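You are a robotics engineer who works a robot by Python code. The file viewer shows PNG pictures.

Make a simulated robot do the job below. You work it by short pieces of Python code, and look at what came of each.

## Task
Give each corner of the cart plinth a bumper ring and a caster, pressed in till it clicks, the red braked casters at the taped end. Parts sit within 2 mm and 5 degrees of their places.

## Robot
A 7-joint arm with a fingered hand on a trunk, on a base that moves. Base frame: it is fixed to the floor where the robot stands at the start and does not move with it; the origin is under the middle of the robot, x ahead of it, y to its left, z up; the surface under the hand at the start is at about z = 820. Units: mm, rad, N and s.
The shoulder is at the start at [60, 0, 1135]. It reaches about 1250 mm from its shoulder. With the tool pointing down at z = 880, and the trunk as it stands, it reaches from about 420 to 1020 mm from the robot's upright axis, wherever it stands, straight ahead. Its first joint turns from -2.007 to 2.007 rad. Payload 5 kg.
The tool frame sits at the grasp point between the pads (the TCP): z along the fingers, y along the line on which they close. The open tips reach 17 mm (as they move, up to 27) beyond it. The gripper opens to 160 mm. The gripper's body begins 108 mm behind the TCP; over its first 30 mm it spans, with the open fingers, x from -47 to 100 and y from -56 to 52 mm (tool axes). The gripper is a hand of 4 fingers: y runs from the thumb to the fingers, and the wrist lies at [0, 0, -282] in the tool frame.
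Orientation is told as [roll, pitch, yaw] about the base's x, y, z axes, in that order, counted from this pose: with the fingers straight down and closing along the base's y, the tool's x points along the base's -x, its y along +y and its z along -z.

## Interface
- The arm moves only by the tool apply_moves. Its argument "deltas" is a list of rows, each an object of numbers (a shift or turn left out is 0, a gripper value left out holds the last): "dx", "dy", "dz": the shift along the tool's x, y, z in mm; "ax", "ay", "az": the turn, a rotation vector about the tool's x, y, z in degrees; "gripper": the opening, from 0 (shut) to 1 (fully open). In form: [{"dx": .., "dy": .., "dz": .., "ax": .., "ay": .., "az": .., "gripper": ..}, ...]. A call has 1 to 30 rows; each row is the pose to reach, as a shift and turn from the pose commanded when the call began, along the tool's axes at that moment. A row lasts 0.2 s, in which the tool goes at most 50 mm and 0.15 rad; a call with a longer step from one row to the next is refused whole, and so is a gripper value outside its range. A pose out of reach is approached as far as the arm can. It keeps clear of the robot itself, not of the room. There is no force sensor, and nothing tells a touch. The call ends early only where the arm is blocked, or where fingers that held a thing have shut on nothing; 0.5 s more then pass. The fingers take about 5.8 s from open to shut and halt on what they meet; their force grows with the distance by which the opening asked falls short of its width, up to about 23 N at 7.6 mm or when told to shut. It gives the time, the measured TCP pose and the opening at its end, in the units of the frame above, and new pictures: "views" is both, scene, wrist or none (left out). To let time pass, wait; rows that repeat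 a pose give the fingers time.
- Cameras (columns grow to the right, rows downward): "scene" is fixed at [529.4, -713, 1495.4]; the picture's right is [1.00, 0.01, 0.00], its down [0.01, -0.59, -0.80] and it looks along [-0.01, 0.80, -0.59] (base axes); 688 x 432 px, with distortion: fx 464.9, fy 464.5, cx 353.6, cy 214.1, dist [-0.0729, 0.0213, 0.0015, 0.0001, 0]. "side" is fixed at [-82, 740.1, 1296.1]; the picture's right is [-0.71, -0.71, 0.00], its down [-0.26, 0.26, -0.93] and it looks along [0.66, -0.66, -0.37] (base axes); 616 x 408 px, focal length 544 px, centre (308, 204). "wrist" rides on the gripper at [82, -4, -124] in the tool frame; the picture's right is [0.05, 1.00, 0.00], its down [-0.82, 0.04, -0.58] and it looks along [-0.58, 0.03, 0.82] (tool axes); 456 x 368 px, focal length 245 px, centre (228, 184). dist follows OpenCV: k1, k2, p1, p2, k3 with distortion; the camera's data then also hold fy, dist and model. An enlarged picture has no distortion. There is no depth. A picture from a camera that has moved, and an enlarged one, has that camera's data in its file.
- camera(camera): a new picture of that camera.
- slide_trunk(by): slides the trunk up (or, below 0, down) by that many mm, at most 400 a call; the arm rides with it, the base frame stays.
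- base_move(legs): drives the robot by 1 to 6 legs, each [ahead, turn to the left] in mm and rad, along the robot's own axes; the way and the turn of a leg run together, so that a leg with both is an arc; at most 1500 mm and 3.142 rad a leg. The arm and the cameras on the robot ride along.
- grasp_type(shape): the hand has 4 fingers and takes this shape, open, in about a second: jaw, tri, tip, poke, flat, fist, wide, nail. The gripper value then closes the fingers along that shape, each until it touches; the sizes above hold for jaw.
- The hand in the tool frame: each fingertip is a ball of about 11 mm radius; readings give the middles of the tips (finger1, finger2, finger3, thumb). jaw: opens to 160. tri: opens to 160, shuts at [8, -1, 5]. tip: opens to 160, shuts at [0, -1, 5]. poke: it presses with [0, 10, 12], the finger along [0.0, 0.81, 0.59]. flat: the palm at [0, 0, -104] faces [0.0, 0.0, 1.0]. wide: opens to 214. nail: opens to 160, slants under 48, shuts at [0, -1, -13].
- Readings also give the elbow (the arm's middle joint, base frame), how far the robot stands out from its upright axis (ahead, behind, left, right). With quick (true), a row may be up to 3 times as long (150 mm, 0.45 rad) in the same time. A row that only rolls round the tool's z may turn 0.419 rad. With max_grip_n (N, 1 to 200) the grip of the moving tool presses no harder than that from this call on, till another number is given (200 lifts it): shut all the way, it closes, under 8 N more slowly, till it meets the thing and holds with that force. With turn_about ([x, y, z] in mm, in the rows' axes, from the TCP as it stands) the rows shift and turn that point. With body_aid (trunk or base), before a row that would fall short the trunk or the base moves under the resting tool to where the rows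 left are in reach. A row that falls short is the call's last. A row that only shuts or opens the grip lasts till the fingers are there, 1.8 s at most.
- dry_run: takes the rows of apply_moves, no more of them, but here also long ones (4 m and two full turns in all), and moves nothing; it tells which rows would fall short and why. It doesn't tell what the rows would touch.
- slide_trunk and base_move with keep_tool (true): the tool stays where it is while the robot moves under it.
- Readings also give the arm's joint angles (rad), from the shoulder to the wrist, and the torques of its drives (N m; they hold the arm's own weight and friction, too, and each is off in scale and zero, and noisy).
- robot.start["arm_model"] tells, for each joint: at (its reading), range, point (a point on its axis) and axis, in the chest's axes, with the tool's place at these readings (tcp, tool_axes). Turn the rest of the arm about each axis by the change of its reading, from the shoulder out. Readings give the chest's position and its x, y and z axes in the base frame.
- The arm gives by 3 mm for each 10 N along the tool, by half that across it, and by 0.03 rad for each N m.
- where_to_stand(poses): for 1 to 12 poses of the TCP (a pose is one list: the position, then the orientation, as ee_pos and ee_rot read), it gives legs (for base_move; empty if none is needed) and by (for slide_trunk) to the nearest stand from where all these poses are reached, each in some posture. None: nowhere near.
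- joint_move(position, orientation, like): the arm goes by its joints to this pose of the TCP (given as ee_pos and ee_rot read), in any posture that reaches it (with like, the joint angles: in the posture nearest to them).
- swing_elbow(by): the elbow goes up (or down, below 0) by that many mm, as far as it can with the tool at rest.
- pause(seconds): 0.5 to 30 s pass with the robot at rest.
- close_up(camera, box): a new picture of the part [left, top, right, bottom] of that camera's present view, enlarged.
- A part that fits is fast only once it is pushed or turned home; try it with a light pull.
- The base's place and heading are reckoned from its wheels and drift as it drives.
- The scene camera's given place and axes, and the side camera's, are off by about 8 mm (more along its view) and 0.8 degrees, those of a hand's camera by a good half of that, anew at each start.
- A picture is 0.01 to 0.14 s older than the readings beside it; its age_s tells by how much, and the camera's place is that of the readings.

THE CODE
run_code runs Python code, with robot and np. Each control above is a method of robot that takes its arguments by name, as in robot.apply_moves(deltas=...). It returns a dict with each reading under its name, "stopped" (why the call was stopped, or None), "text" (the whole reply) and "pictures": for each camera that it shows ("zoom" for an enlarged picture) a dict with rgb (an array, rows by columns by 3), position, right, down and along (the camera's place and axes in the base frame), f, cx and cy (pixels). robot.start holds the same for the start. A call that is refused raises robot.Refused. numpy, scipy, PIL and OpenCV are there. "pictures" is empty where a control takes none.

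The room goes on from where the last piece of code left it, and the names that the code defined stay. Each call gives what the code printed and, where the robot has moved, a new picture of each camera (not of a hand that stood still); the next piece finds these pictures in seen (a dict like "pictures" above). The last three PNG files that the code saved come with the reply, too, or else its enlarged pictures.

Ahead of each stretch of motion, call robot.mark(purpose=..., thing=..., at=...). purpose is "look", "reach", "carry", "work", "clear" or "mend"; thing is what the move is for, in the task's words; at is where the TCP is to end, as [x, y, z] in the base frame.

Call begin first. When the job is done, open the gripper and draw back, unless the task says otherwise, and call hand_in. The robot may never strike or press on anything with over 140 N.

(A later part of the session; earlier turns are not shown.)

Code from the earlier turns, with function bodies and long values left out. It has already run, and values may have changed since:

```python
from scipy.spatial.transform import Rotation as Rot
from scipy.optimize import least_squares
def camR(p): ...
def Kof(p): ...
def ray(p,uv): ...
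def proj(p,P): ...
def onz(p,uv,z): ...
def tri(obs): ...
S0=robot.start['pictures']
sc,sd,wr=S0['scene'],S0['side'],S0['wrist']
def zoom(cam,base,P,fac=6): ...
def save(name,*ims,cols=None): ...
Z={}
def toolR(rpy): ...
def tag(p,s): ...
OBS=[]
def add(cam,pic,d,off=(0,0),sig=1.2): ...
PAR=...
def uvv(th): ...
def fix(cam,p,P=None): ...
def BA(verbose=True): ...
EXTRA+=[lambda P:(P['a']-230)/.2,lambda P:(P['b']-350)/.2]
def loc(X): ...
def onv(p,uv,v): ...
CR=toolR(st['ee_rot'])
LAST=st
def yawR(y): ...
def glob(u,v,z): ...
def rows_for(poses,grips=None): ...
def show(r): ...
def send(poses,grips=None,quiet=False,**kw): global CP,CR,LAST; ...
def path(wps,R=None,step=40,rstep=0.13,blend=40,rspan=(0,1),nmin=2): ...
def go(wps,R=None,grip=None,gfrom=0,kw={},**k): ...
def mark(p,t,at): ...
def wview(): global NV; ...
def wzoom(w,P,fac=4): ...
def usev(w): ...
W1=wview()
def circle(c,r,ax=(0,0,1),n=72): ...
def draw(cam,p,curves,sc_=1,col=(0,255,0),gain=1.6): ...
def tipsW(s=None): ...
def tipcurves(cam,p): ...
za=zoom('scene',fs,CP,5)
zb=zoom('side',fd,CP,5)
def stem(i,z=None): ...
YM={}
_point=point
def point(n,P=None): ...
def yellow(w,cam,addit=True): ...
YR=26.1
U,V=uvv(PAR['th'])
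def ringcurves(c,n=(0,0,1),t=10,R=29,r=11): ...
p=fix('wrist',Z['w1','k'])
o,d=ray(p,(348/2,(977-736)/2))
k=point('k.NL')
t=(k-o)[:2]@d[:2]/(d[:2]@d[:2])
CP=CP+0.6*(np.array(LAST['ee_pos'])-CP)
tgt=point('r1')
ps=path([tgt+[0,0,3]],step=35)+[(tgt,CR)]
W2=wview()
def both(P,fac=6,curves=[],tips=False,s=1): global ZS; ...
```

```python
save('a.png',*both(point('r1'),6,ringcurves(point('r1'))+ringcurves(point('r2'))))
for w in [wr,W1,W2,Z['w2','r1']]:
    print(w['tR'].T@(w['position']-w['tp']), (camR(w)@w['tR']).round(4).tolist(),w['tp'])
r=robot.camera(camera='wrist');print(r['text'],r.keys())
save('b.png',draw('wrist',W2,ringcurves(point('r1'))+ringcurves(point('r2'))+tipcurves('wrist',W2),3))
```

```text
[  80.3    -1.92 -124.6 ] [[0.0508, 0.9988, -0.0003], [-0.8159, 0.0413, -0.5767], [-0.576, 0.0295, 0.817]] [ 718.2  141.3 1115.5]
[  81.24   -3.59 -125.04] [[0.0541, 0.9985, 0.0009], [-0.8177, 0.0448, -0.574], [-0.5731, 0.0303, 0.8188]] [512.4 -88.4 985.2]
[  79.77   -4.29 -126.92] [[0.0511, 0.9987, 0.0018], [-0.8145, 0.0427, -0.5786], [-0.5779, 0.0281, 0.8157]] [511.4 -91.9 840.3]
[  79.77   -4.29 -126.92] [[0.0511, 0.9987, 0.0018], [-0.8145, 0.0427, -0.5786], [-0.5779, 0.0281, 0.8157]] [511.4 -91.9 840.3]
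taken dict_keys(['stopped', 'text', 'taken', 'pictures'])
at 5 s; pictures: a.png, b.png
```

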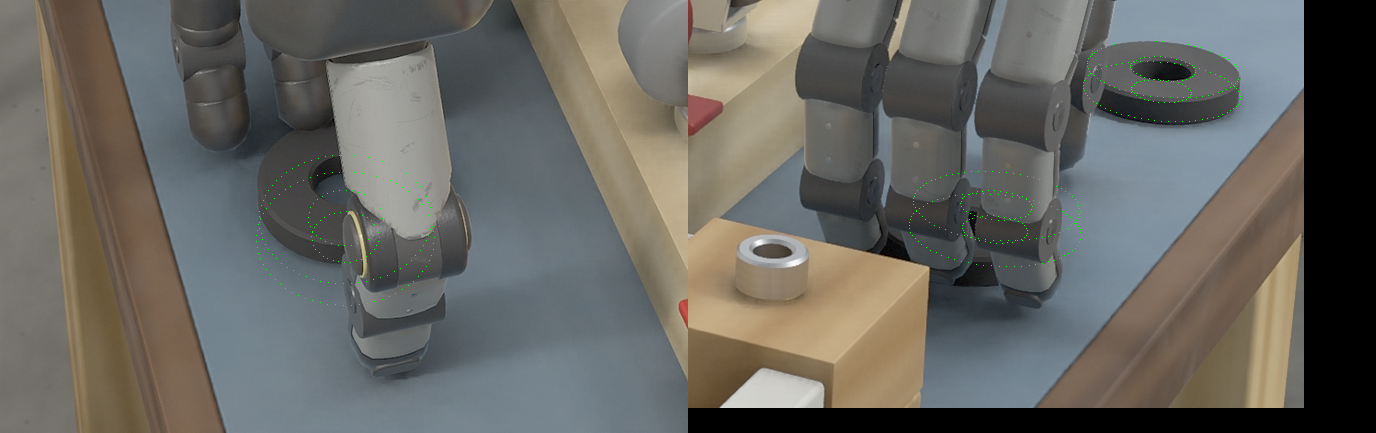

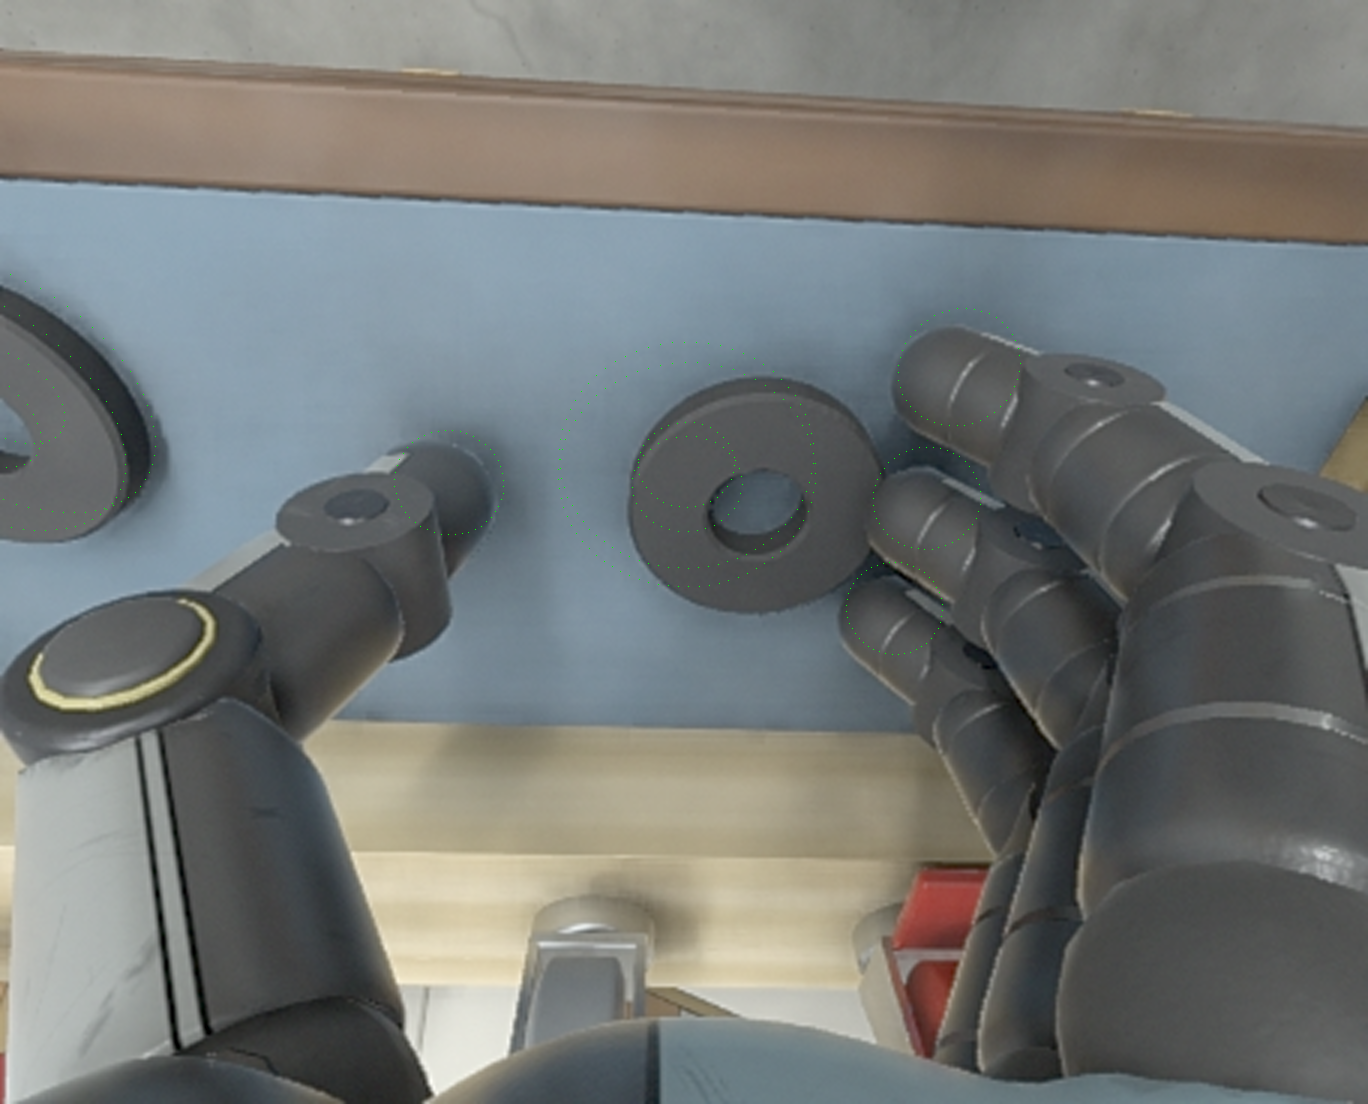

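```python
from scipy.ndimage import map_coordinates, gaussian_filter
HEp=np.array([82,-4,-124.]); m=np.mean([camR(w)@w['tR'] for w in [wr,W1,W2]],0); u_,_,v_=np.linalg.svd(m); HER=u_@v_
_fix=fix
def fix(cam,p,P=None):
    if cam=='wrist':
        p=dict(p); p['position']=p['tp']+p['tR']@HEp; p['right'],p['down'],p['along']=HER@p['tR'].T
    return _fix(cam,p,P)
def edges(q,img,P3,N3,rng,sign=1,thr=1.0):
    # find the strongest edge along projected normals; sign +1: brighter outward
    a=np.atleast_2d(proj(q,P3)); T=np.roll(a,-1,0)-np.roll(a,1,0); n=np.stack([T[:,1],-T[:,0]],1); n/=np.linalg.norm(n,axis=1)[:,None]
    b=np.atleast_2d(proj(q,P3+N3*.5))-a; n*=np.sign((n*b).sum(1))[:,None]
    s=np.arange(-rng,rng+.01,.25); pp=a[:,None]+n[:,None]*s[None,:,None]
    I=map_coordinates(img,[pp[...,1]-.5,pp[...,0]-.5],order=1,mode='nearest'); g=np.gradient(I,axis=1)*4
    g=abs(g) if sign==0 else g*sign; k=g.argmax(1); ok=(g.max(1)>thr)&(k>1)&(k<len(s)-2)
    e=pp[np.arange(len(a)),k]; ok&=(e[:,0]>2)&(e[:,1]>2)&(e[:,0]<img.shape[1]-2)&(e[:,1]<img.shape[0]-2)
    return e,n,ok
def ringsil(c,n,o,R=28.95,r=10.9,N=120):
    n=np.array(n,float)/np.linalg.norm(n); rad=circle([0,0,0],1,n,N); out=[]
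    for RR,sgn in [(R,1),(r,-1)]:
        P=c+RR*rad; f=((o-P)*rad*sgn).sum(1); h=(o-P)@n
        dz=np.where(f>0,np.where(f>h,10,9),np.where(-f>h,0,1)); dr=np.where(abs(f)>h,1,0)
        out.append((P-np.outer(dz,n)-rad*sgn*dr[:,None],rad*sgn))
    return out
def fitring(views,c0,n0=(0,0,1),free='xy',inner=True,r0=3):
    qs=[(fix(cam,p),gaussian_filter(p['rgb'].astype(float).max(2),1.0)) for cam,p in views]
    x=np.array([*c0,n0[0]/n0[2],n0[1]/n0[2]],float); idx={'xy':[0,1],'xyz':[0,1,2],'all':[0,1,2,3,4]}[free]
    for mm in [r0,r0*.6,1,.6,.5]:
        E=[]
        for q,img in qs:
            px=q['f']/((x[:3]-q['position'])@q['along'])
            for j,(P3,N3) in enumerate(ringsil(x[:3],[x[3],x[4],1],q['position'])[:2 if inner else 1]): E.append((q,j,px,*edges(q,img,P3,N3,max(2,mm*px),1,2.5)))
        def res(y):
            z=x.copy();z[idx]=y
            return np.concatenate([(((proj(q,ringsil(z[:3],[z[3],z[4],1],q['position'])[j][0])-e)*n).sum(1)/px)[ok] for q,j,px,e,n,ok in E])
        s=least_squares(res,x[idx],loss='cauchy',f_scale=max(.12,mm/5)); x[idx]=s.x
    n=np.array([x[3],x[4],1]);n/=np.linalg.norm(n)
    print('ring',x[:3],'tilt',np.degrees(x[3:]),'n',len(s.fun),'mad',np.median(abs(s.fun)).round(3))
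    return x[:3],n
BA(False)
z=Z['w2','r1']; c0=onz(fix('wrist',z),(556/2,411/2),PAR['zr'])
c,n=fitring([('wrist',z)],c0,free='xyz')
cs,_=fitring([('scene',ZS['scene'])],c0)
Z['w2','r2']=wzoom(W2,point('r2'),3); c2,_=fitring([('wrist',Z['w2','r2'])],point('r2'));print(point('r2'))
print('tool frame',W2['tR'].T@(c-W2['tp']))
save('b.png',draw('wrist',z,ringcurves(c)+tipcurves('wrist',z),2),draw('wrist',Z['w2','r2'],ringcurves(c2),2))
```

```text
ring [509.75 -74.5  830.86] tilt [0. 0.] n 186 mad 0.076
ring [511.29 -74.97 830.93] tilt [0. 0.] n 64 mad 0.082
ring [ 540.72 -233.52  830.93] tilt [0. 0.] n 82 mad 0.055
[ 542.13 -234.58  830.93]
tool frame [-3.27 17.03  9.7 ]
at 5 s; pictures: b.png
```

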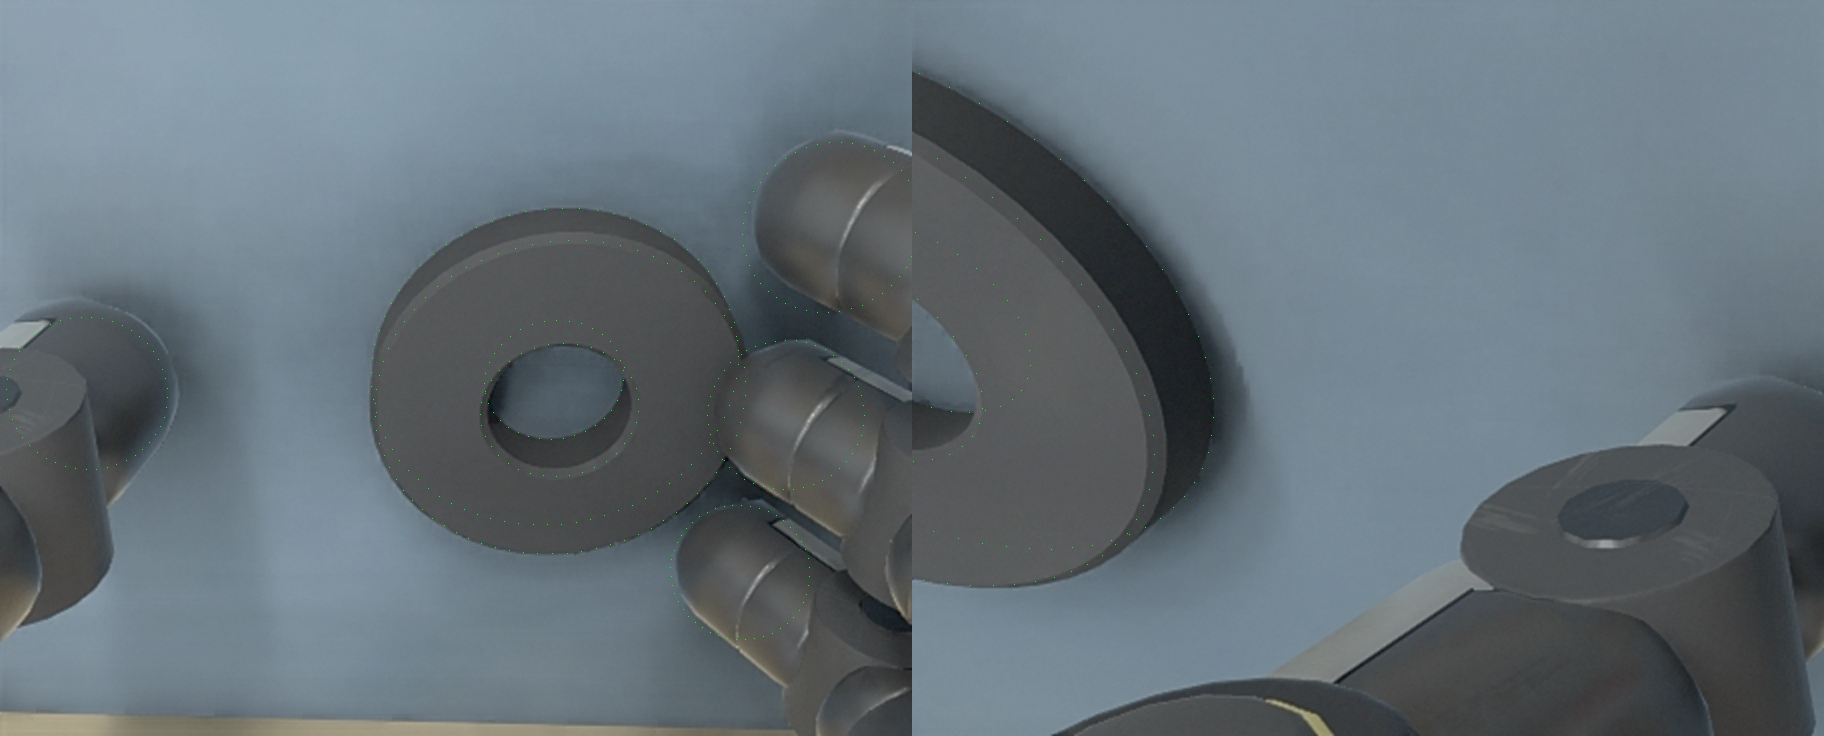

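```python
tgt=np.array([510.6,-74.6,838.2])
mark('mend','bumper ring',tgt)
p0=CP.copy()
ps=[(p0+(tgt-p0)*f+[0,0,h],CR) for f,h in [(0,5),(.08,9),(.3,10),(.6,9),(.85,6.5),(1,3.5),(1,1),(1,0)]]
r=send(ps)
W3=wview();usev(W3)
z=wzoom(W3,tgt-[0,0,8],2.2); c,n=fitring([('wrist',z)],[510,-74.5,830.9],free='xyz');print('tool frame',W3['tR'].T@(c-W3['tp']))
yellow(W3,'scene');yellow(W3,'side')
save('b.png',draw('wrist',z,ringcurves(c)+tipcurves('wrist',z),2))
```

```text
t 6.9 stop None pos [510.9, -74.8, 838.5] err [ 0.3 -0.2  0.3] rot [ 0.23 -0.06 16.16] open 77.8
  tips [[29.6, 48.9, 5.8], [0.1, 48.6, 5.6], [-29.9, 49.1, 5.4], [-0.1, -52.0, 4.6]] 
  q [0.424, 0.531, 0.291, 2.337, -0.463, 0.325, -1.583] tau [-2.74, -41.05, 0.14, -6.36, 0.36, -0.46, -0.08] elbow [329.2, -108.8, 1544.5] chest [-0.6, -1.2, 1134.5]
ring [512.25 -75.86 830.83] tilt [0. 0.] n 201 mad 0.072
tool frame [-1.   -1.42  7.66]
scene yellow off [-1.83 -0.51  0.78] R 25.96 2318 facing 0.8165905101893344
side yellow off [-1.31 -0.36  0.18] R 25.95 1865 facing 0.9164115909445786
at 7 s; pictures: scene, wrist, side, b.png
```

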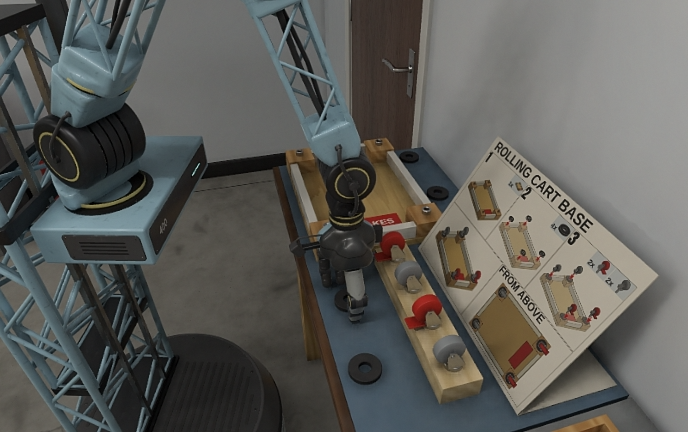

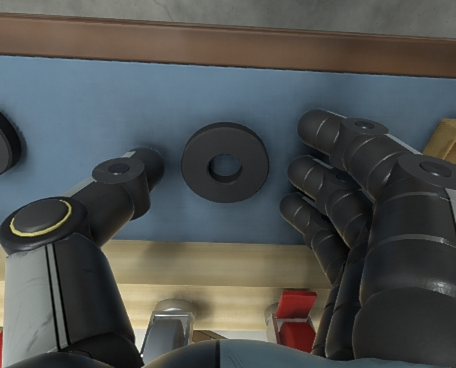

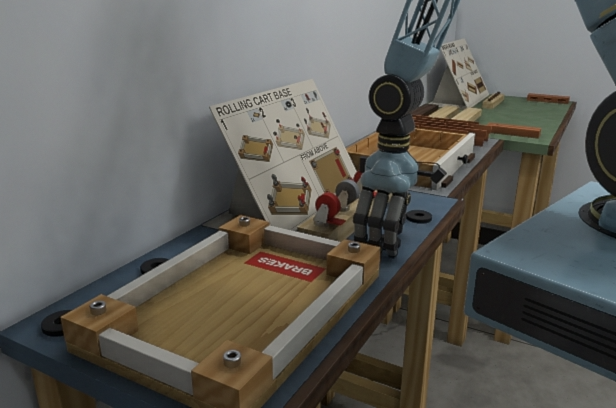

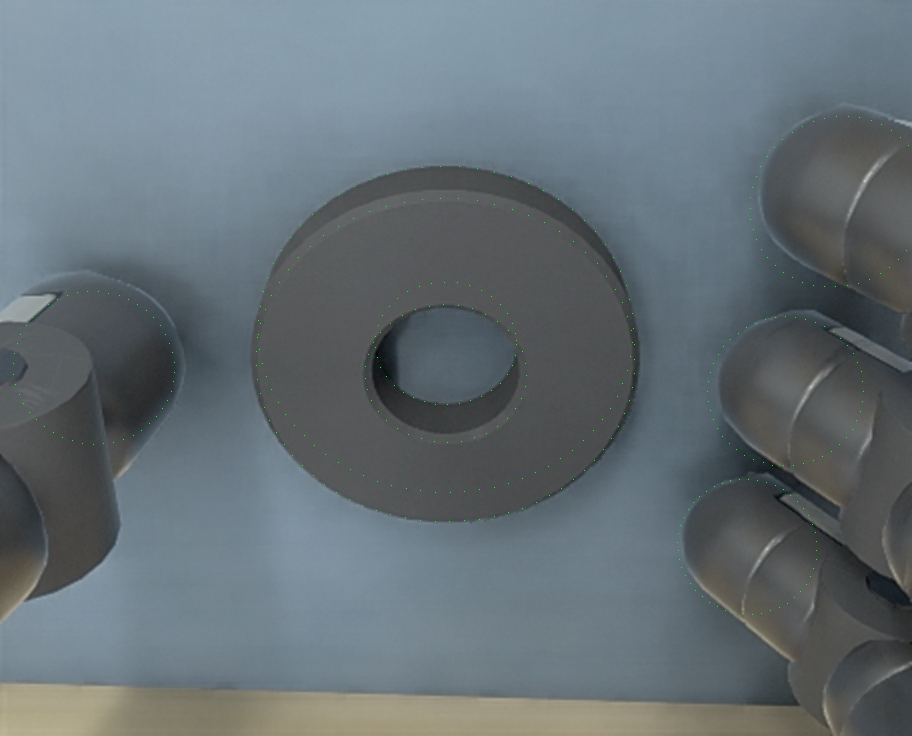

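```python
tgt=CP+[0.4,0,-0.7]
mark('reach','bumper ring',tgt)
r=send([(tgt,CR),(tgt,CR)],[None,0],max_grip_n=8)
W4=wview()
z=wzoom(W4,tgt-[0,0,8],2.2); c,n=fitring([('wrist',z)],c,free='all');print('tool frame',W4['tR'].T@(c-W4['tp']))
save('b.png',draw('wrist',z,ringcurves(c,n)+tipcurves('wrist',z),2))
```

```text
t 10.1 stop None pos [511.8, -75.2, 838.1] err [ 0.8 -0.6  0.6] rot [ 0.23 -0.06 16.16] open 42.5
  tips [[30.0, 19.1, 6.5], [-0.3, 35.8, 6.7], [-29.3, 21.6, 6.1], [-0.1, -39.5, 4.1]] 
  q [0.422, 0.532, 0.29, 2.335, -0.464, 0.325, -1.581] tau [-2.78, -40.33, -0.2, -5.95, 0.31, -0.32, 0.01] elbow [327.0, -108.4, 1546.8] chest [-0.7, -1.2, 1134.5]
ring [511.88 -76.07 831.42] tilt [ 0.24 -0.06] n 154 mad 0.066
tool frame [ 0.17 -0.88  6.68]
at 10 s; pictures: scene, wrist, side, b.png
```

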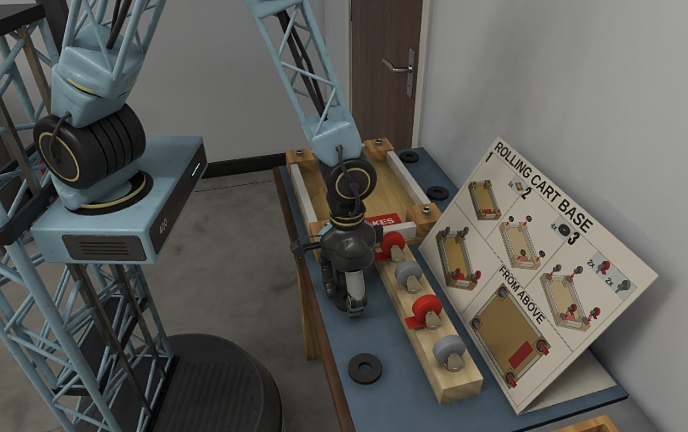

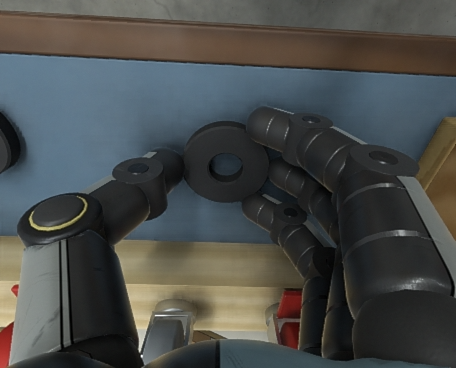

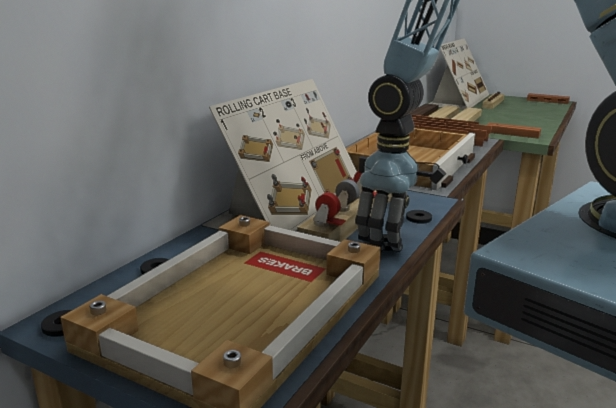

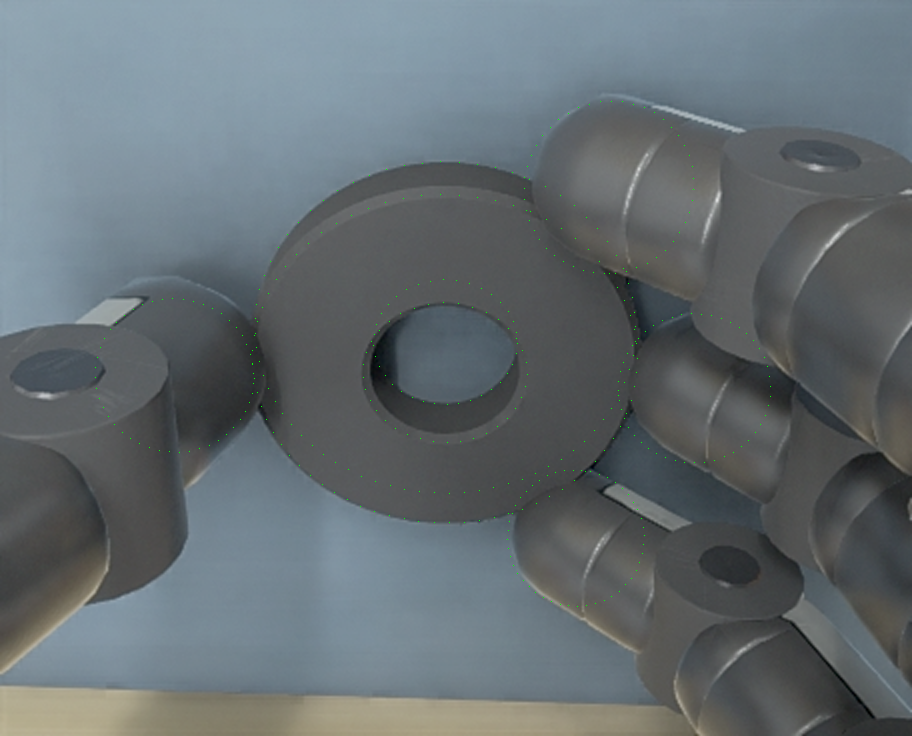

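```python
def path(wps,R=None,step=36,rstep=0.12,blend=40,rspan=(0,1),a0=6,a1=4,nmin=1):
    pts=[CP]+[np.array(w,float) for w in wps]; R=CR if R is None else R
    dense=[pts[0]]
    for i in range(1,len(pts)-1):
        a,b,c=pts[i-1:i+2]; la,lc=np.linalg.norm(b-a),np.linalg.norm(c-b)
        bl=blend[i-1] if isinstance(blend,list) else blend
        b0,b1=bl if isinstance(bl,tuple) else (bl,bl)
        p0=b+(a-b)/la*min(b0,la*(.5 if i>1 else .999));p1=b+(c-b)/lc*min(b1,lc*(.5 if i<len(pts)-2 else .999))
        dense+=[(1-t)**2*p0+2*t*(1-t)*b+t*t*p1 for t in np.linspace(0,1,20)]
    dense.append(pts[-1]);dense=np.array(dense)
    s=np.r_[0,np.cumsum(np.linalg.norm(np.diff(dense,axis=0),axis=1))];L=s[-1]
    rv=Rot.from_matrix(CR.T@R).as_rotvec(); ang=np.linalg.norm(rv)
    if ang>.02: step=min(step,rstep/ang*L*(rspan[1]-rspan[0]))
    for n in range(nmin,60):
        k=np.arange(n)+.5; w=np.minimum(step,np.minimum(k*a0,(n-k)*a1))
        if w.sum()>=L: break
    assert n<=30,n
    f=np.cumsum(w)/w.sum(); g=np.clip((f-rspan[0])/(rspan[1]-rspan[0]),0,1)
    return [(np.array([np.interp(x*L,s,dense[:,j]) for j in range(3)]),CR@Rot.from_rotvec(rv*y).as_matrix()) for x,y in zip(f,g)]
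def BA(verbose=True):
    keys=list(PAR)
    def res(x):
        P=dict(zip(keys,x)); r=[];cache={}
        for cam,p,n,uv,s in OBS:
            if id(p) not in cache: cache[id(p)]=fix(cam,p,P)
            r+=list((proj(cache[id(p)],point(n,P))-uv)/s)
        for c,k in [('scene',1),('side',1),('wrist',.55)]:
            r+=[P[c+str(j)]/(s*k) for j,s in enumerate([5,5,8,.5,.5,.5])]
        for k in keys:
            if k[0]=='v': r.append(P[k]/(0.6 if int(k[-1])<3 else 0.12))
        r+=[f(P) for f in EXTRA]
        return np.array(r)
    s=least_squares(res,[PAR[k] for k in keys],loss='soft_l1',f_scale=2,x_scale='jac',ftol=1e-5,max_nfev=12)
    PAR.update(zip(keys,s.x)); sd_=np.sqrt(np.diag(np.linalg.pinv(s.jac.T@s.jac)))
    global U,V
    U,V=uvv(PAR['th'])
    if verbose:
        print(' '.join(f'{k}={PAR[k]:.{4 if "th" in k else 2}f}({e:.2f})' for k,e in zip(keys,sd_) if k[0]!='v'))
        r=res(s.x)
        print('rms',np.sqrt(np.mean(r[:2*len(OBS)]**2)),[(o[0],o[2],(r[2*i:2*i+2]*o[4]).round(1).tolist()) for i,o in enumerate(OBS) if np.hypot(*r[2*i:2*i+2])>2])
BA()
tgt=point('sNL')+[0,0,17+8]+V*0.9
ps=path([np.r_[CP[:2],945],np.r_[tgt[:2],945],tgt],blend=[(60,70),(60,28)],a0=4,a1=4)
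print(len(ps),robot.dry_run(deltas=rows_for(ps))['text'])
```

```text
px=525.29(1.09) py=282.93(0.87) th=0.2819(0.00) a=229.93(0.17) b=350.03(0.19) w=69.27(0.12) zb=877.62(0.57) zs=889.66(0.58) zr=830.75(0.61) r1x=512.31(0.79) r1y=-92.21(0.89) r2x=542.72(0.80) r2y=-234.68(0.90) r3x=737.59(1.26) r3y=309.04(1.18) r4x=679.90(1.61) r4y=503.80(1.79) kx=647.37(0.74) ky=-120.31(0.90) kth=0.2812(0.00) kw=69.44(0.33) kl=349.58(0.52) kz=862.01(0.59) scene0=0.45(1.37) scene1=-0.58(1.00) scene2=-4.24(1.50) scene3=0.55(0.05) scene4=0.06(0.10) scene5=0.07(0.09) side0=2.62(2.26) side1=0.23(0.78) side2=5.24(1.11) side3=0.31(0.03) side4=-0.10(0.11) side5=-0.20(0.06) wrist0=0.13(1.24) wrist1=1.27(1.11) wrist2=-3.50(0.75) wrist3=-0.10(0.19) wrist4=-0.01(0.16) wrist5=0.19(0.13) yd=40.26(1.14) ye=40.20(1.14)
rms 0.6338019453572158 [('scene', 'sFL.NR', [-2.6, 0.6]), ('side', 'sNL.NR', [-2.7, 0.0]), ('wrist', 'sNR', [0.4, 2.6])]
17 every row is in reach
fingertips at the last pose, as now bent (base frame): [[429.0, 93.0, 909.0], [453.0, 118.0, 909.0], [486.0, 113.0, 909.0], [474.0, 46.0, 911.0]]
at 10 s; pictures: scene, wrist, side
```

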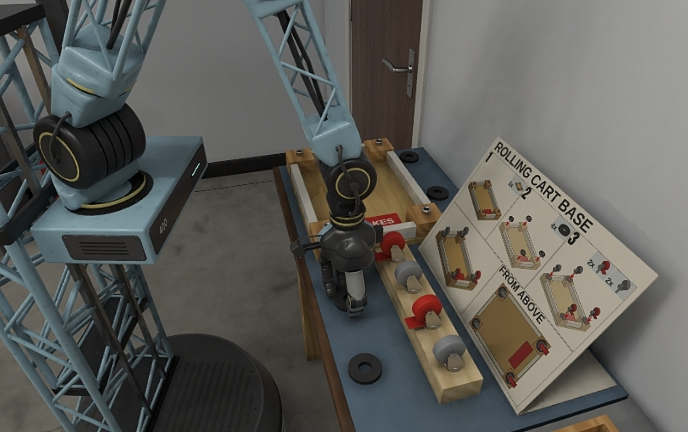

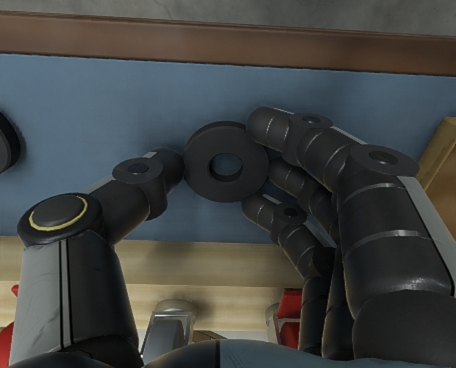

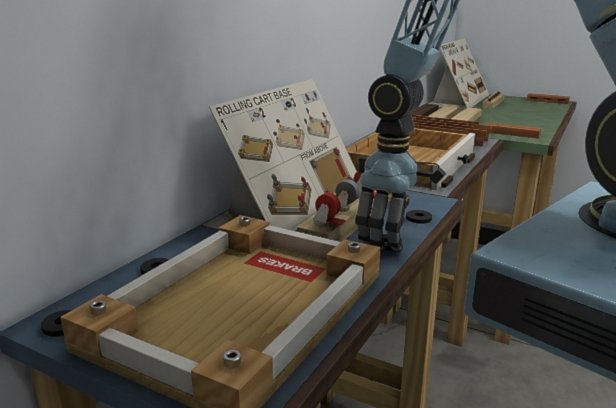

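```python
tgt=point('sNL')+[0,0,17+6]+V*0.9
mark('carry','bumper ring',tgt-[0,0,18])
r=send(path([np.r_[CP[:2],945],np.r_[tgt[:2],945],tgt],blend=[(60,70),(60,28)],a0=4,a1=3.5))
RT=np.array([0.2,-0.9,6.9])
def sockcurves(n):
    s=point(n);return [circle(s,9,n=48),circle(s-[0,0,12],10,n=48),circle(s-[0,0,1],5.5,n=36),np.array([point(n+'.'+a)*(1-t)+point(n+'.'+b)*t for a,b in [('NL','NR'),('NR','FR'),('FR','FL'),('FL','NL')] for t in np.linspace(0,1,30)])]
def ringcheck(sn):
    global W,RC,RN,RT,zw
    W=wview();usev(W); c0=W['tp']+W['tR']@RT
    zw=wzoom(W,c0-[0,0,10],2.2); RC,RN=fitring([('wrist',zw)],c0,free='all'); RT=W['tR'].T@(RC-W['tp']); print('in tool',RT,W['tR'].T@RN)
    yellow(W,'scene');yellow(W,'side')
    ims=both(point(sn)+[0,0,5],6,sockcurves(sn)+ringcurves(RC,RN),s=1.5)
    print('socket',point(sn))
    save('a.png',*ims);save('b.png',draw('wrist',zw,ringcurves(RC,RN)+sockcurves(sn),2))
ringcheck('sNL')
```

```text
t 14.0 stop None pos [462.9, 82.6, 913.2] err [-0.4 -1.1  0.5] rot [ 0.23 -0.06 16.16] open 41.6
  tips [[30.0, 19.1, 6.5], [-0.3, 35.8, 6.7], [-29.8, 20.9, 7.0], [-0.1, -39.5, 4.1]] 
  q [0.237, 0.328, 0.483, 2.435, -0.356, 0.436, -1.306] tau [-2.54, -31.31, -1.0, -9.5, 0.26, -0.27, -0.13] elbow [257.1, -26.3, 1595.2] chest [-0.7, -1.1, 1134.5]
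ring [463.78  81.92 905.66] tilt [-0.12  0.13] n 159 mad 0.063
in tool [-0.65 -0.93  7.54] [ 0.    0.01 -1.  ]
scene yellow off [-0.11 -0.07  0.18] R 25.98 1828 facing 0.8203161685862252
side yellow off [-0.22 -0.13 -0.63] R 25.96 2632 facing 0.9813219419180625
socket [463.56  82.84 889.66]
at 14 s; pictures: scene, wrist, side, b.png
```

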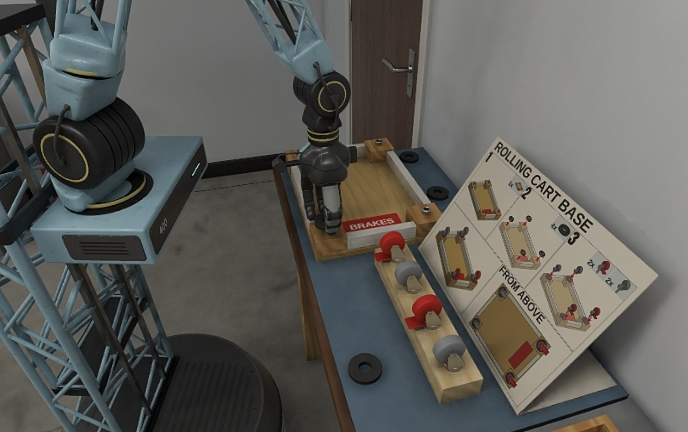

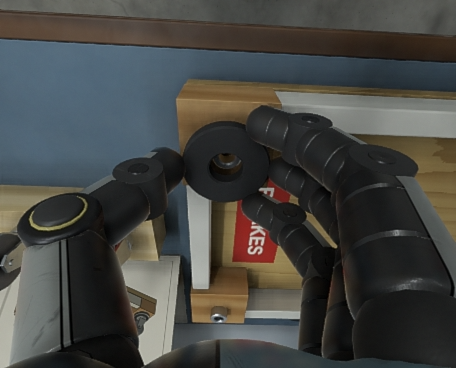

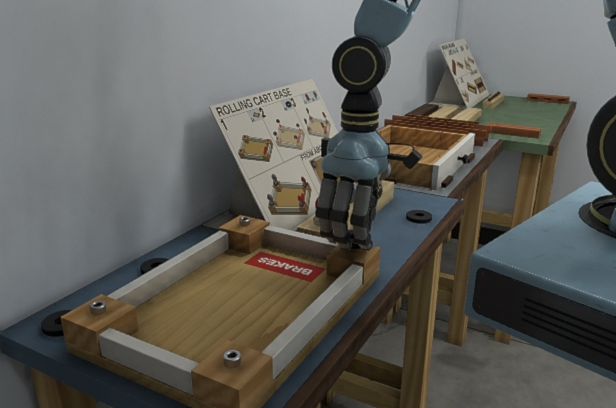

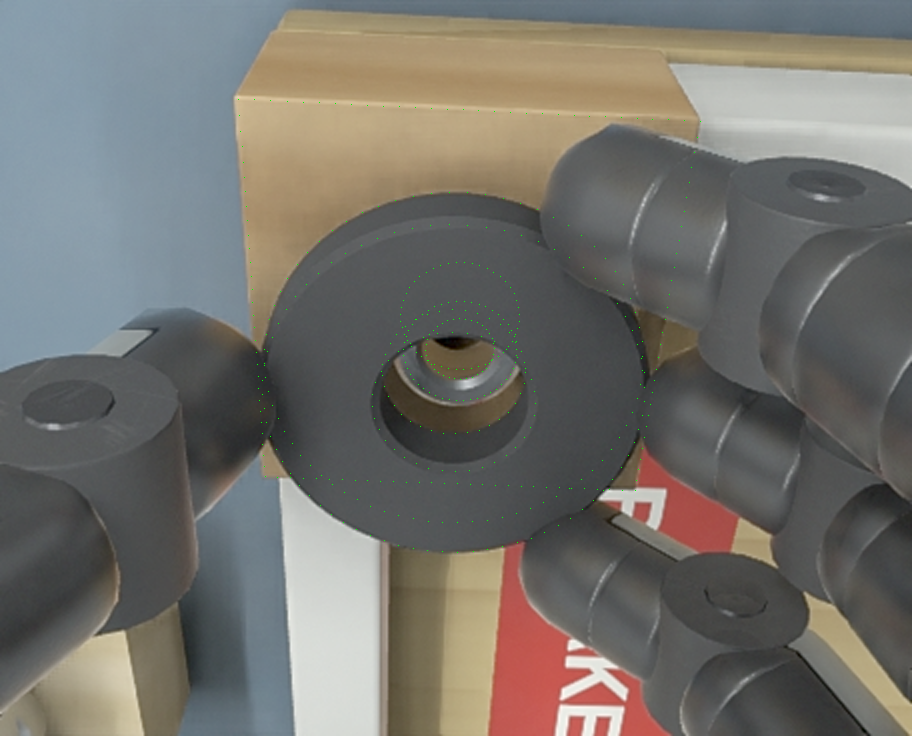

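```python
add('wrist',zw,{'sNL.NL':(235/2,96/2),'sNL.FL':(700/2,118/2),'sNL.NR':(263/2,476/2),'sNL.FR':(637/2,489/2)})
zn=wzoom(W,point('sNR'),4)
tgt=CP+V*0.5-[0,0,17.7]
mark('carry','bumper ring',tgt)
r=go([tgt],a0=3,a1=2,step=6)
zn_img=draw('wrist',zn,sockcurves('sNR'),2)
ringcheck('sNL')
save('c.png',zn_img)
```

```text
t 15.6 stop None pos [462.0, 82.9, 895.5] err [-1.2 -1.3  0.5] rot [ 0.23 -0.17 16.16] open 42.3
  tips [[30.0, 19.1, 6.5], [-0.3, 35.8, 6.7], [-30.0, 20.7, 6.1], [-0.1, -39.5, 4.1]] 
  q [0.199, 0.367, 0.443, 2.438, -0.403, 0.396, -1.262] tau [-1.97, -32.69, -0.18, -7.64, 0.31, -0.43, -0.09] elbow [274.8, -23.3, 1588.7] chest [-0.8, -1.1, 1134.6]
ring [462.44  82.22 889.55] tilt [0.88 0.62] n 140 mad 0.077
in tool [-0.22 -0.8   5.95] [-0.02  0.01 -1.  ]
scene yellow off [1.37 0.91 0.66] R 26.02 1747 facing 0.7942503498689059
side yellow off [0.99 0.66 0.25] R 25.94 2557 facing 0.9845835219562945
socket [463.56  82.84 889.66]
at 16 s; pictures: scene, wrist, side, b.png, c.png
```

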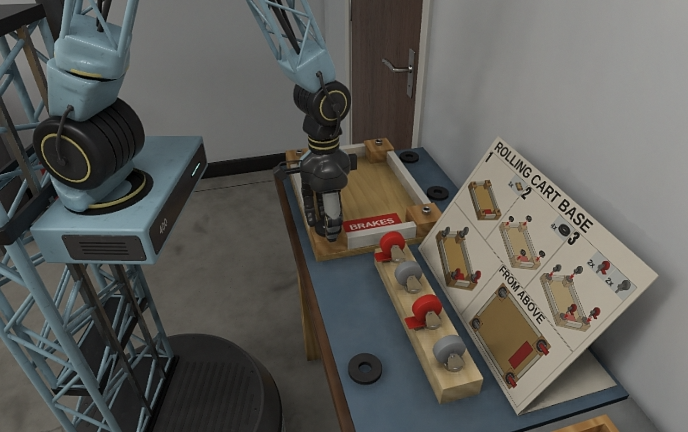

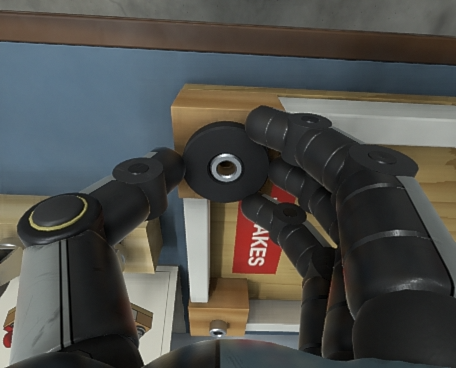

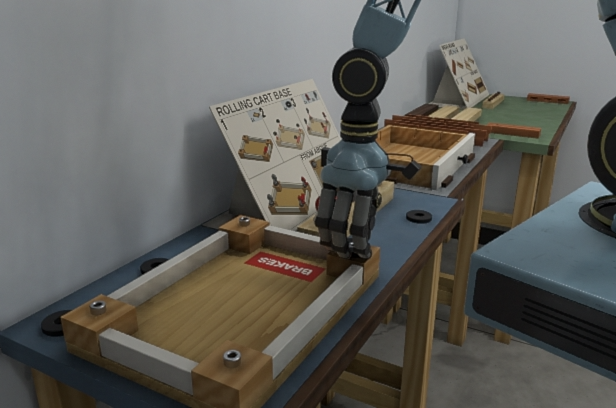

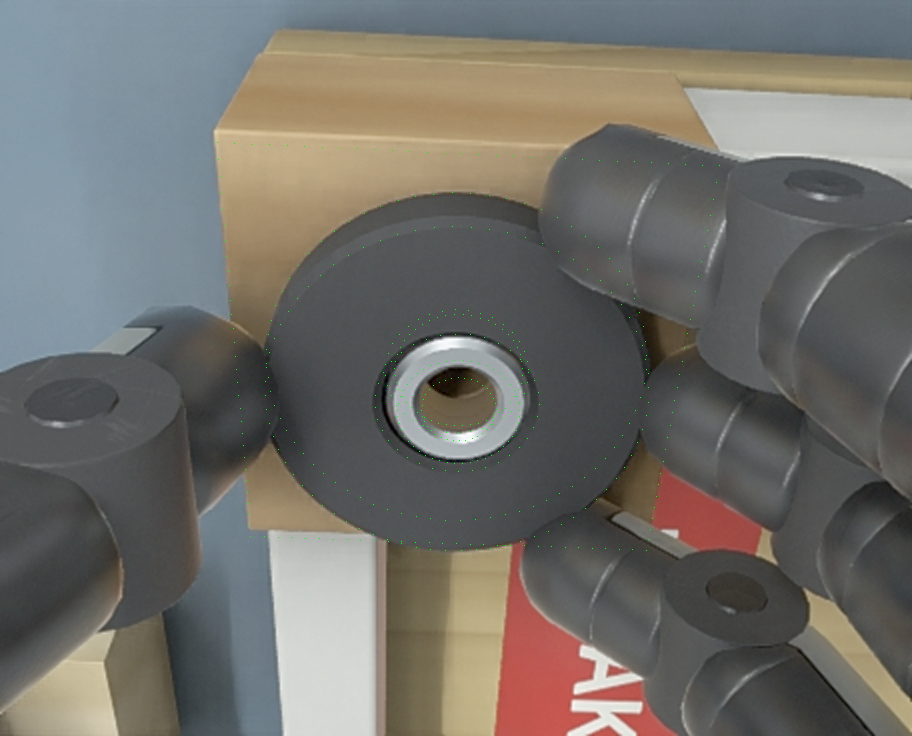

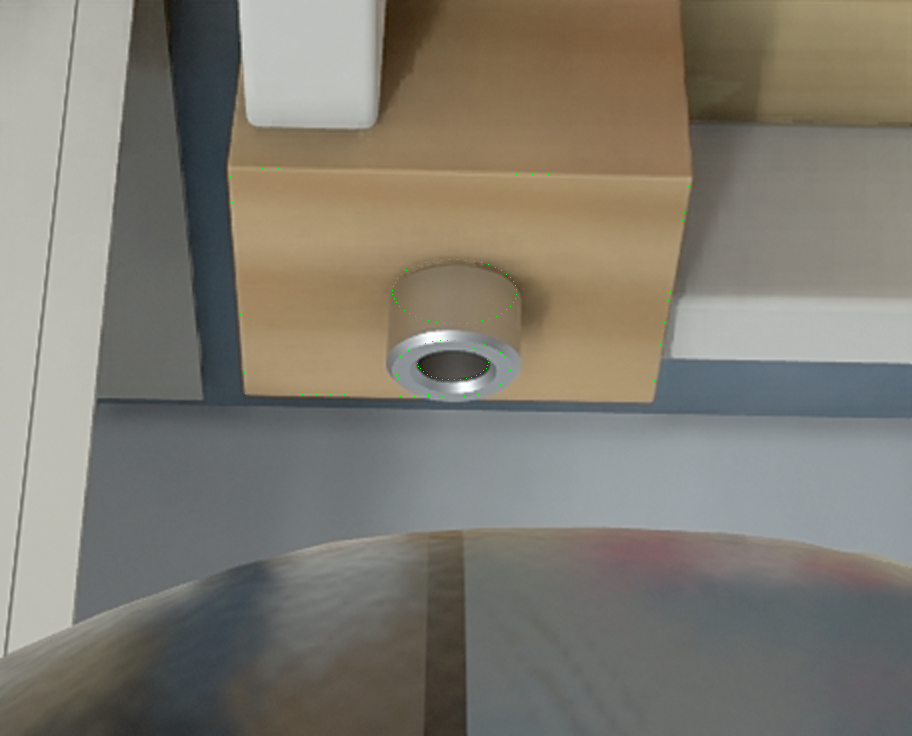

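```python
add('wrist',zn,{'sNR':(454/2,369/2),'sNR.NL':(228/2,166/2),'sNR.FL':(692/2,178/2),'sNR.NR':(244/2,393/2),'sNR.FR':(654/2,403/2)})
add('wrist',zw,{'sNL':(457.5/2,401/2),'sNL.NL':(215/2,131/2),'sNL.NR':(249/2,528/2)})
mark('clear','bumper ring',CP+[0,0,40])
r=send([(CP-[0,0,.7],CR)]*2,[None,68/160])
tgt=point('r2')+V*0.8; tgt[2]=856
mark('reach','bumper ring',np.r_[tgt[:2],838])
r=go([np.r_[CP[:2],945],np.r_[tgt[:2],925],tgt],grip=80,blend=[(30,60),(120,60)],a0=5,a1=3.5)
def prering(rn):
    global W,RC,zw
    W=wview();usev(W); zw=wzoom(W,point(rn),2.2); RC,_=fitring([('wrist',zw)],point(rn),free='xyz')
    print('model',point(rn),'in tool',W['tR'].T@(RC-W['tp']))
    yellow(W,'scene');yellow(W,'side')
    if np.linalg.norm(RC-point(rn))<3.5: add('wrist',zw,{rn:proj(fix('wrist',zw),RC)})
    save('b.png',draw('wrist',zw,ringcurves(RC)+tipcurves('wrist',zw),2))
prering('r2')
def seated(sn):
    ims=both(point(sn),6); c,n=fitring([(k,ZS[k]) for k in ZS],point(sn)-[0,0,2],free='all',inner=False); print('ring top - socket top',c-point(sn)); return ims
save('c.png',*seated('sNL'))
```

```text
t 17.4 stop None pos [462.6, 83.8, 893.8] err [-0.6 -0.4 -0.5] rot [ 0.23 -0.06 16.16] open 72.0
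  tips [[29.9, 47.3, 6.3], [-0.1, 46.2, 6.0], [-30.1, 46.0, 6.7], [-0.2, -48.3, 3.8]] 
  q [0.195, 0.37, 0.44, 2.438, -0.407, 0.393, -1.258] tau [-2.73, -34.07, -0.47, -8.29, 0.28, -0.39, -0.05] elbow [277.6, -24.4, 1587.0] chest [-0.6, -1.1, 1134.5]
t 21.7 stop None pos [543.6, -234.6, 855.3] err [ 1.1 -0.7 -0.7] rot [ 0.29 -0.06 16.16] open 79.0
  tips [[29.8, 50.2, 5.9], [0.1, 50.3, 6.8], [-29.5, 49.8, 6.5], [-0.2, -52.1, 5.0]] 
  q [0.745, 0.585, 0.347, 2.142, -0.412, 0.478, -1.936] tau [-3.01, -46.47, 0.29, -9.24, 0.36, -0.32, -0.16] elbow [296.2, -197.6, 1527.3] chest [-0.5, -1.4, 1134.5]
ring [ 543.78 -234.85  830.44] tilt [0. 0.] n 217 mad 0.078
model [ 542.72 -234.68  830.75] in tool [-0.08 -0.41 24.86]
scene yellow off [-1.94  0.16  0.88] R 26.02 3364 facing 0.7683456859172404
side yellow off [-1.08  0.09  0.5 ] R 25.95 1184 facing 0.7730506841257109
ring [464.03  83.37 888.64] tilt [-0.72  0.69] n 179 mad 0.074
ring top - socket top [ 0.48  0.53 -1.02]
at 22 s; pictures: scene, wrist, side, b.png, c.png
```

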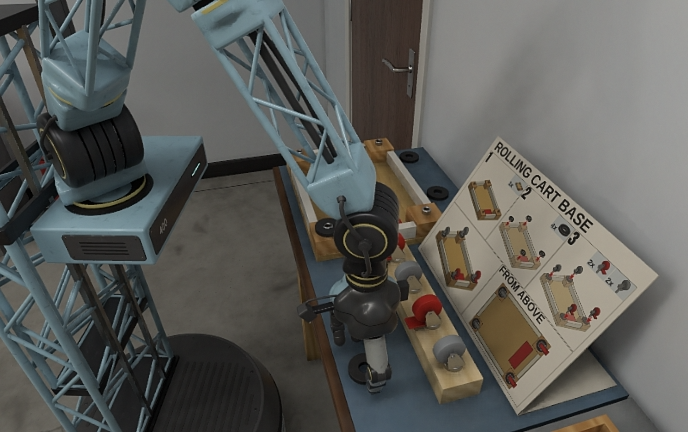

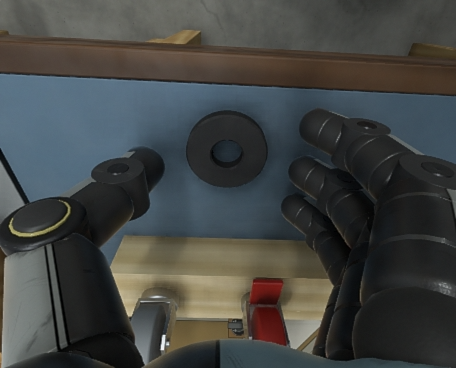

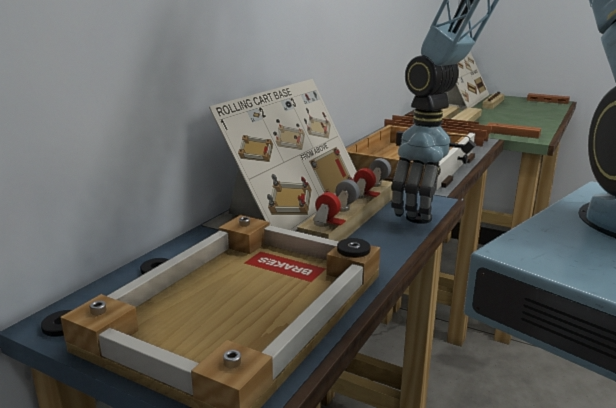

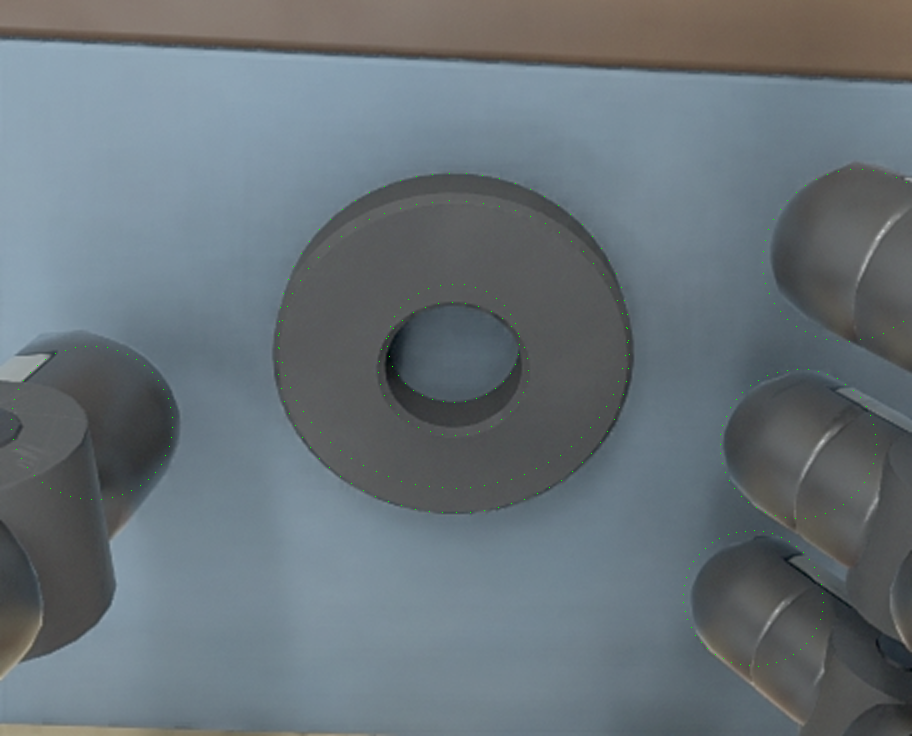

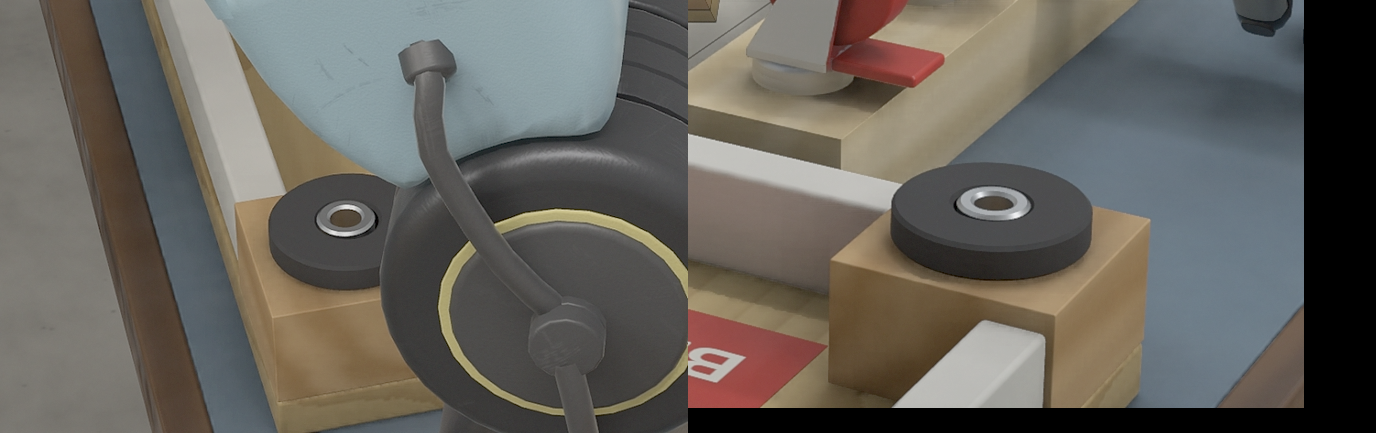

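```python
def pickring():
    global W,RC,RN,RT
    d=RC-W['tp']-W['tR']@np.array([0,-0.8,0]); tgt=CP+[d[0],d[1],0]; tgt[2]=.5*837.5+.5*(CP[2]+d[2]+6.9)
    mark('reach','bumper ring',tgt)
    ps=path([tgt],a0=4,a1=2.5,step=7); ps+=[ps[-1]]*2
    r=send(ps,[None]*(len(ps)-1)+[0],max_grip_n=8)
    W=wview(); c0=W['tp']+W['tR']@[0,-.8,7]; z=wzoom(W,c0,2.2); RC,RN=fitring([('wrist',z)],c0,free='all'); RT=W['tR'].T@(RC-W['tp']); print('in tool',RT)
    save('b.png',draw('wrist',z,ringcurves(RC,RN),2))
    return 36<r['opening']<50 and np.linalg.norm(RT-[0,-.8,7])<3 and RN[2]>.998
ok=pickring(); print(ok)
if ok:
    BA(False)
    R=yawR(PAR['th']-np.pi/4); tgt=point('sNR')+[0,0,23]-R@np.r_[RT[:2],0]
    mark('carry','bumper ring',tgt-[0,0,18])
    r=go([np.r_[CP[:2],985],glob(0,-225,985),np.r_[tgt[:2],960],tgt],R,blend=[(90,100),80,(60,45)],a0=4,a1=3.5,rspan=(.1,.85))
    ringcheck('sNR')
```

```text
t 26.0 stop None pos [543.4, -233.8, 838.9] err [ 0.9 -0.4  1.1] rot [ 0.23 -0.06 16.16] open 41.1
  tips [[30.5, 16.6, 6.1], [-0.7, 34.9, 6.2], [-29.6, 21.4, 5.5], [-0.4, -39.7, 4.4]] 
  q [0.728, 0.614, 0.325, 2.143, -0.433, 0.445, -1.918] tau [-2.71, -46.68, 0.57, -9.1, 0.29, -0.31, -0.18] elbow [311.1, -199.4, 1519.2] chest [-0.6, -1.3, 1134.5]
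ring [ 544.2  -235.26  832.26] tilt [0.49 0.21] n 167 mad 0.069
in tool [-0.36 -1.65  6.63]
True
t 31.6 stop None pos [685.0, 149.0, 912.3] err [ 0.   0.7 -0.1] rot [  0.11   0.11 -28.59] open 40.0
  tips [[29.6, 17.6, 6.8], [-0.1, 36.4, 5.7], [-30.5, 20.5, 7.5], [-0.4, -39.7, 4.4]] 
  q [0.017, 0.621, 0.323, 1.857, -0.283, 0.707, -0.606] tau [-2.55, -52.37, 0.83, -14.29, 0.25, -0.39, -0.15] elbow [383.2, 5.6, 1515.5] chest [-0.4, -1.0, 1134.5]
ring [685.17 146.96 904.23] tilt [-0.31  0.77] n 146 mad 0.067
in tool [-1.14 -1.72  8.06] [ 0.01  0.01 -1.  ]
scene yellow off [ 0.31  0.16 -0.85] R 26.08 1441 facing 0.7360587862263281
side yellow off [-1.56 -0.78  0.31] R 25.88 2045 facing 0.8859622636649275
socket [684.52 146.63 889.43]
at 32 s; pictures: scene, wrist, side, b.png
```

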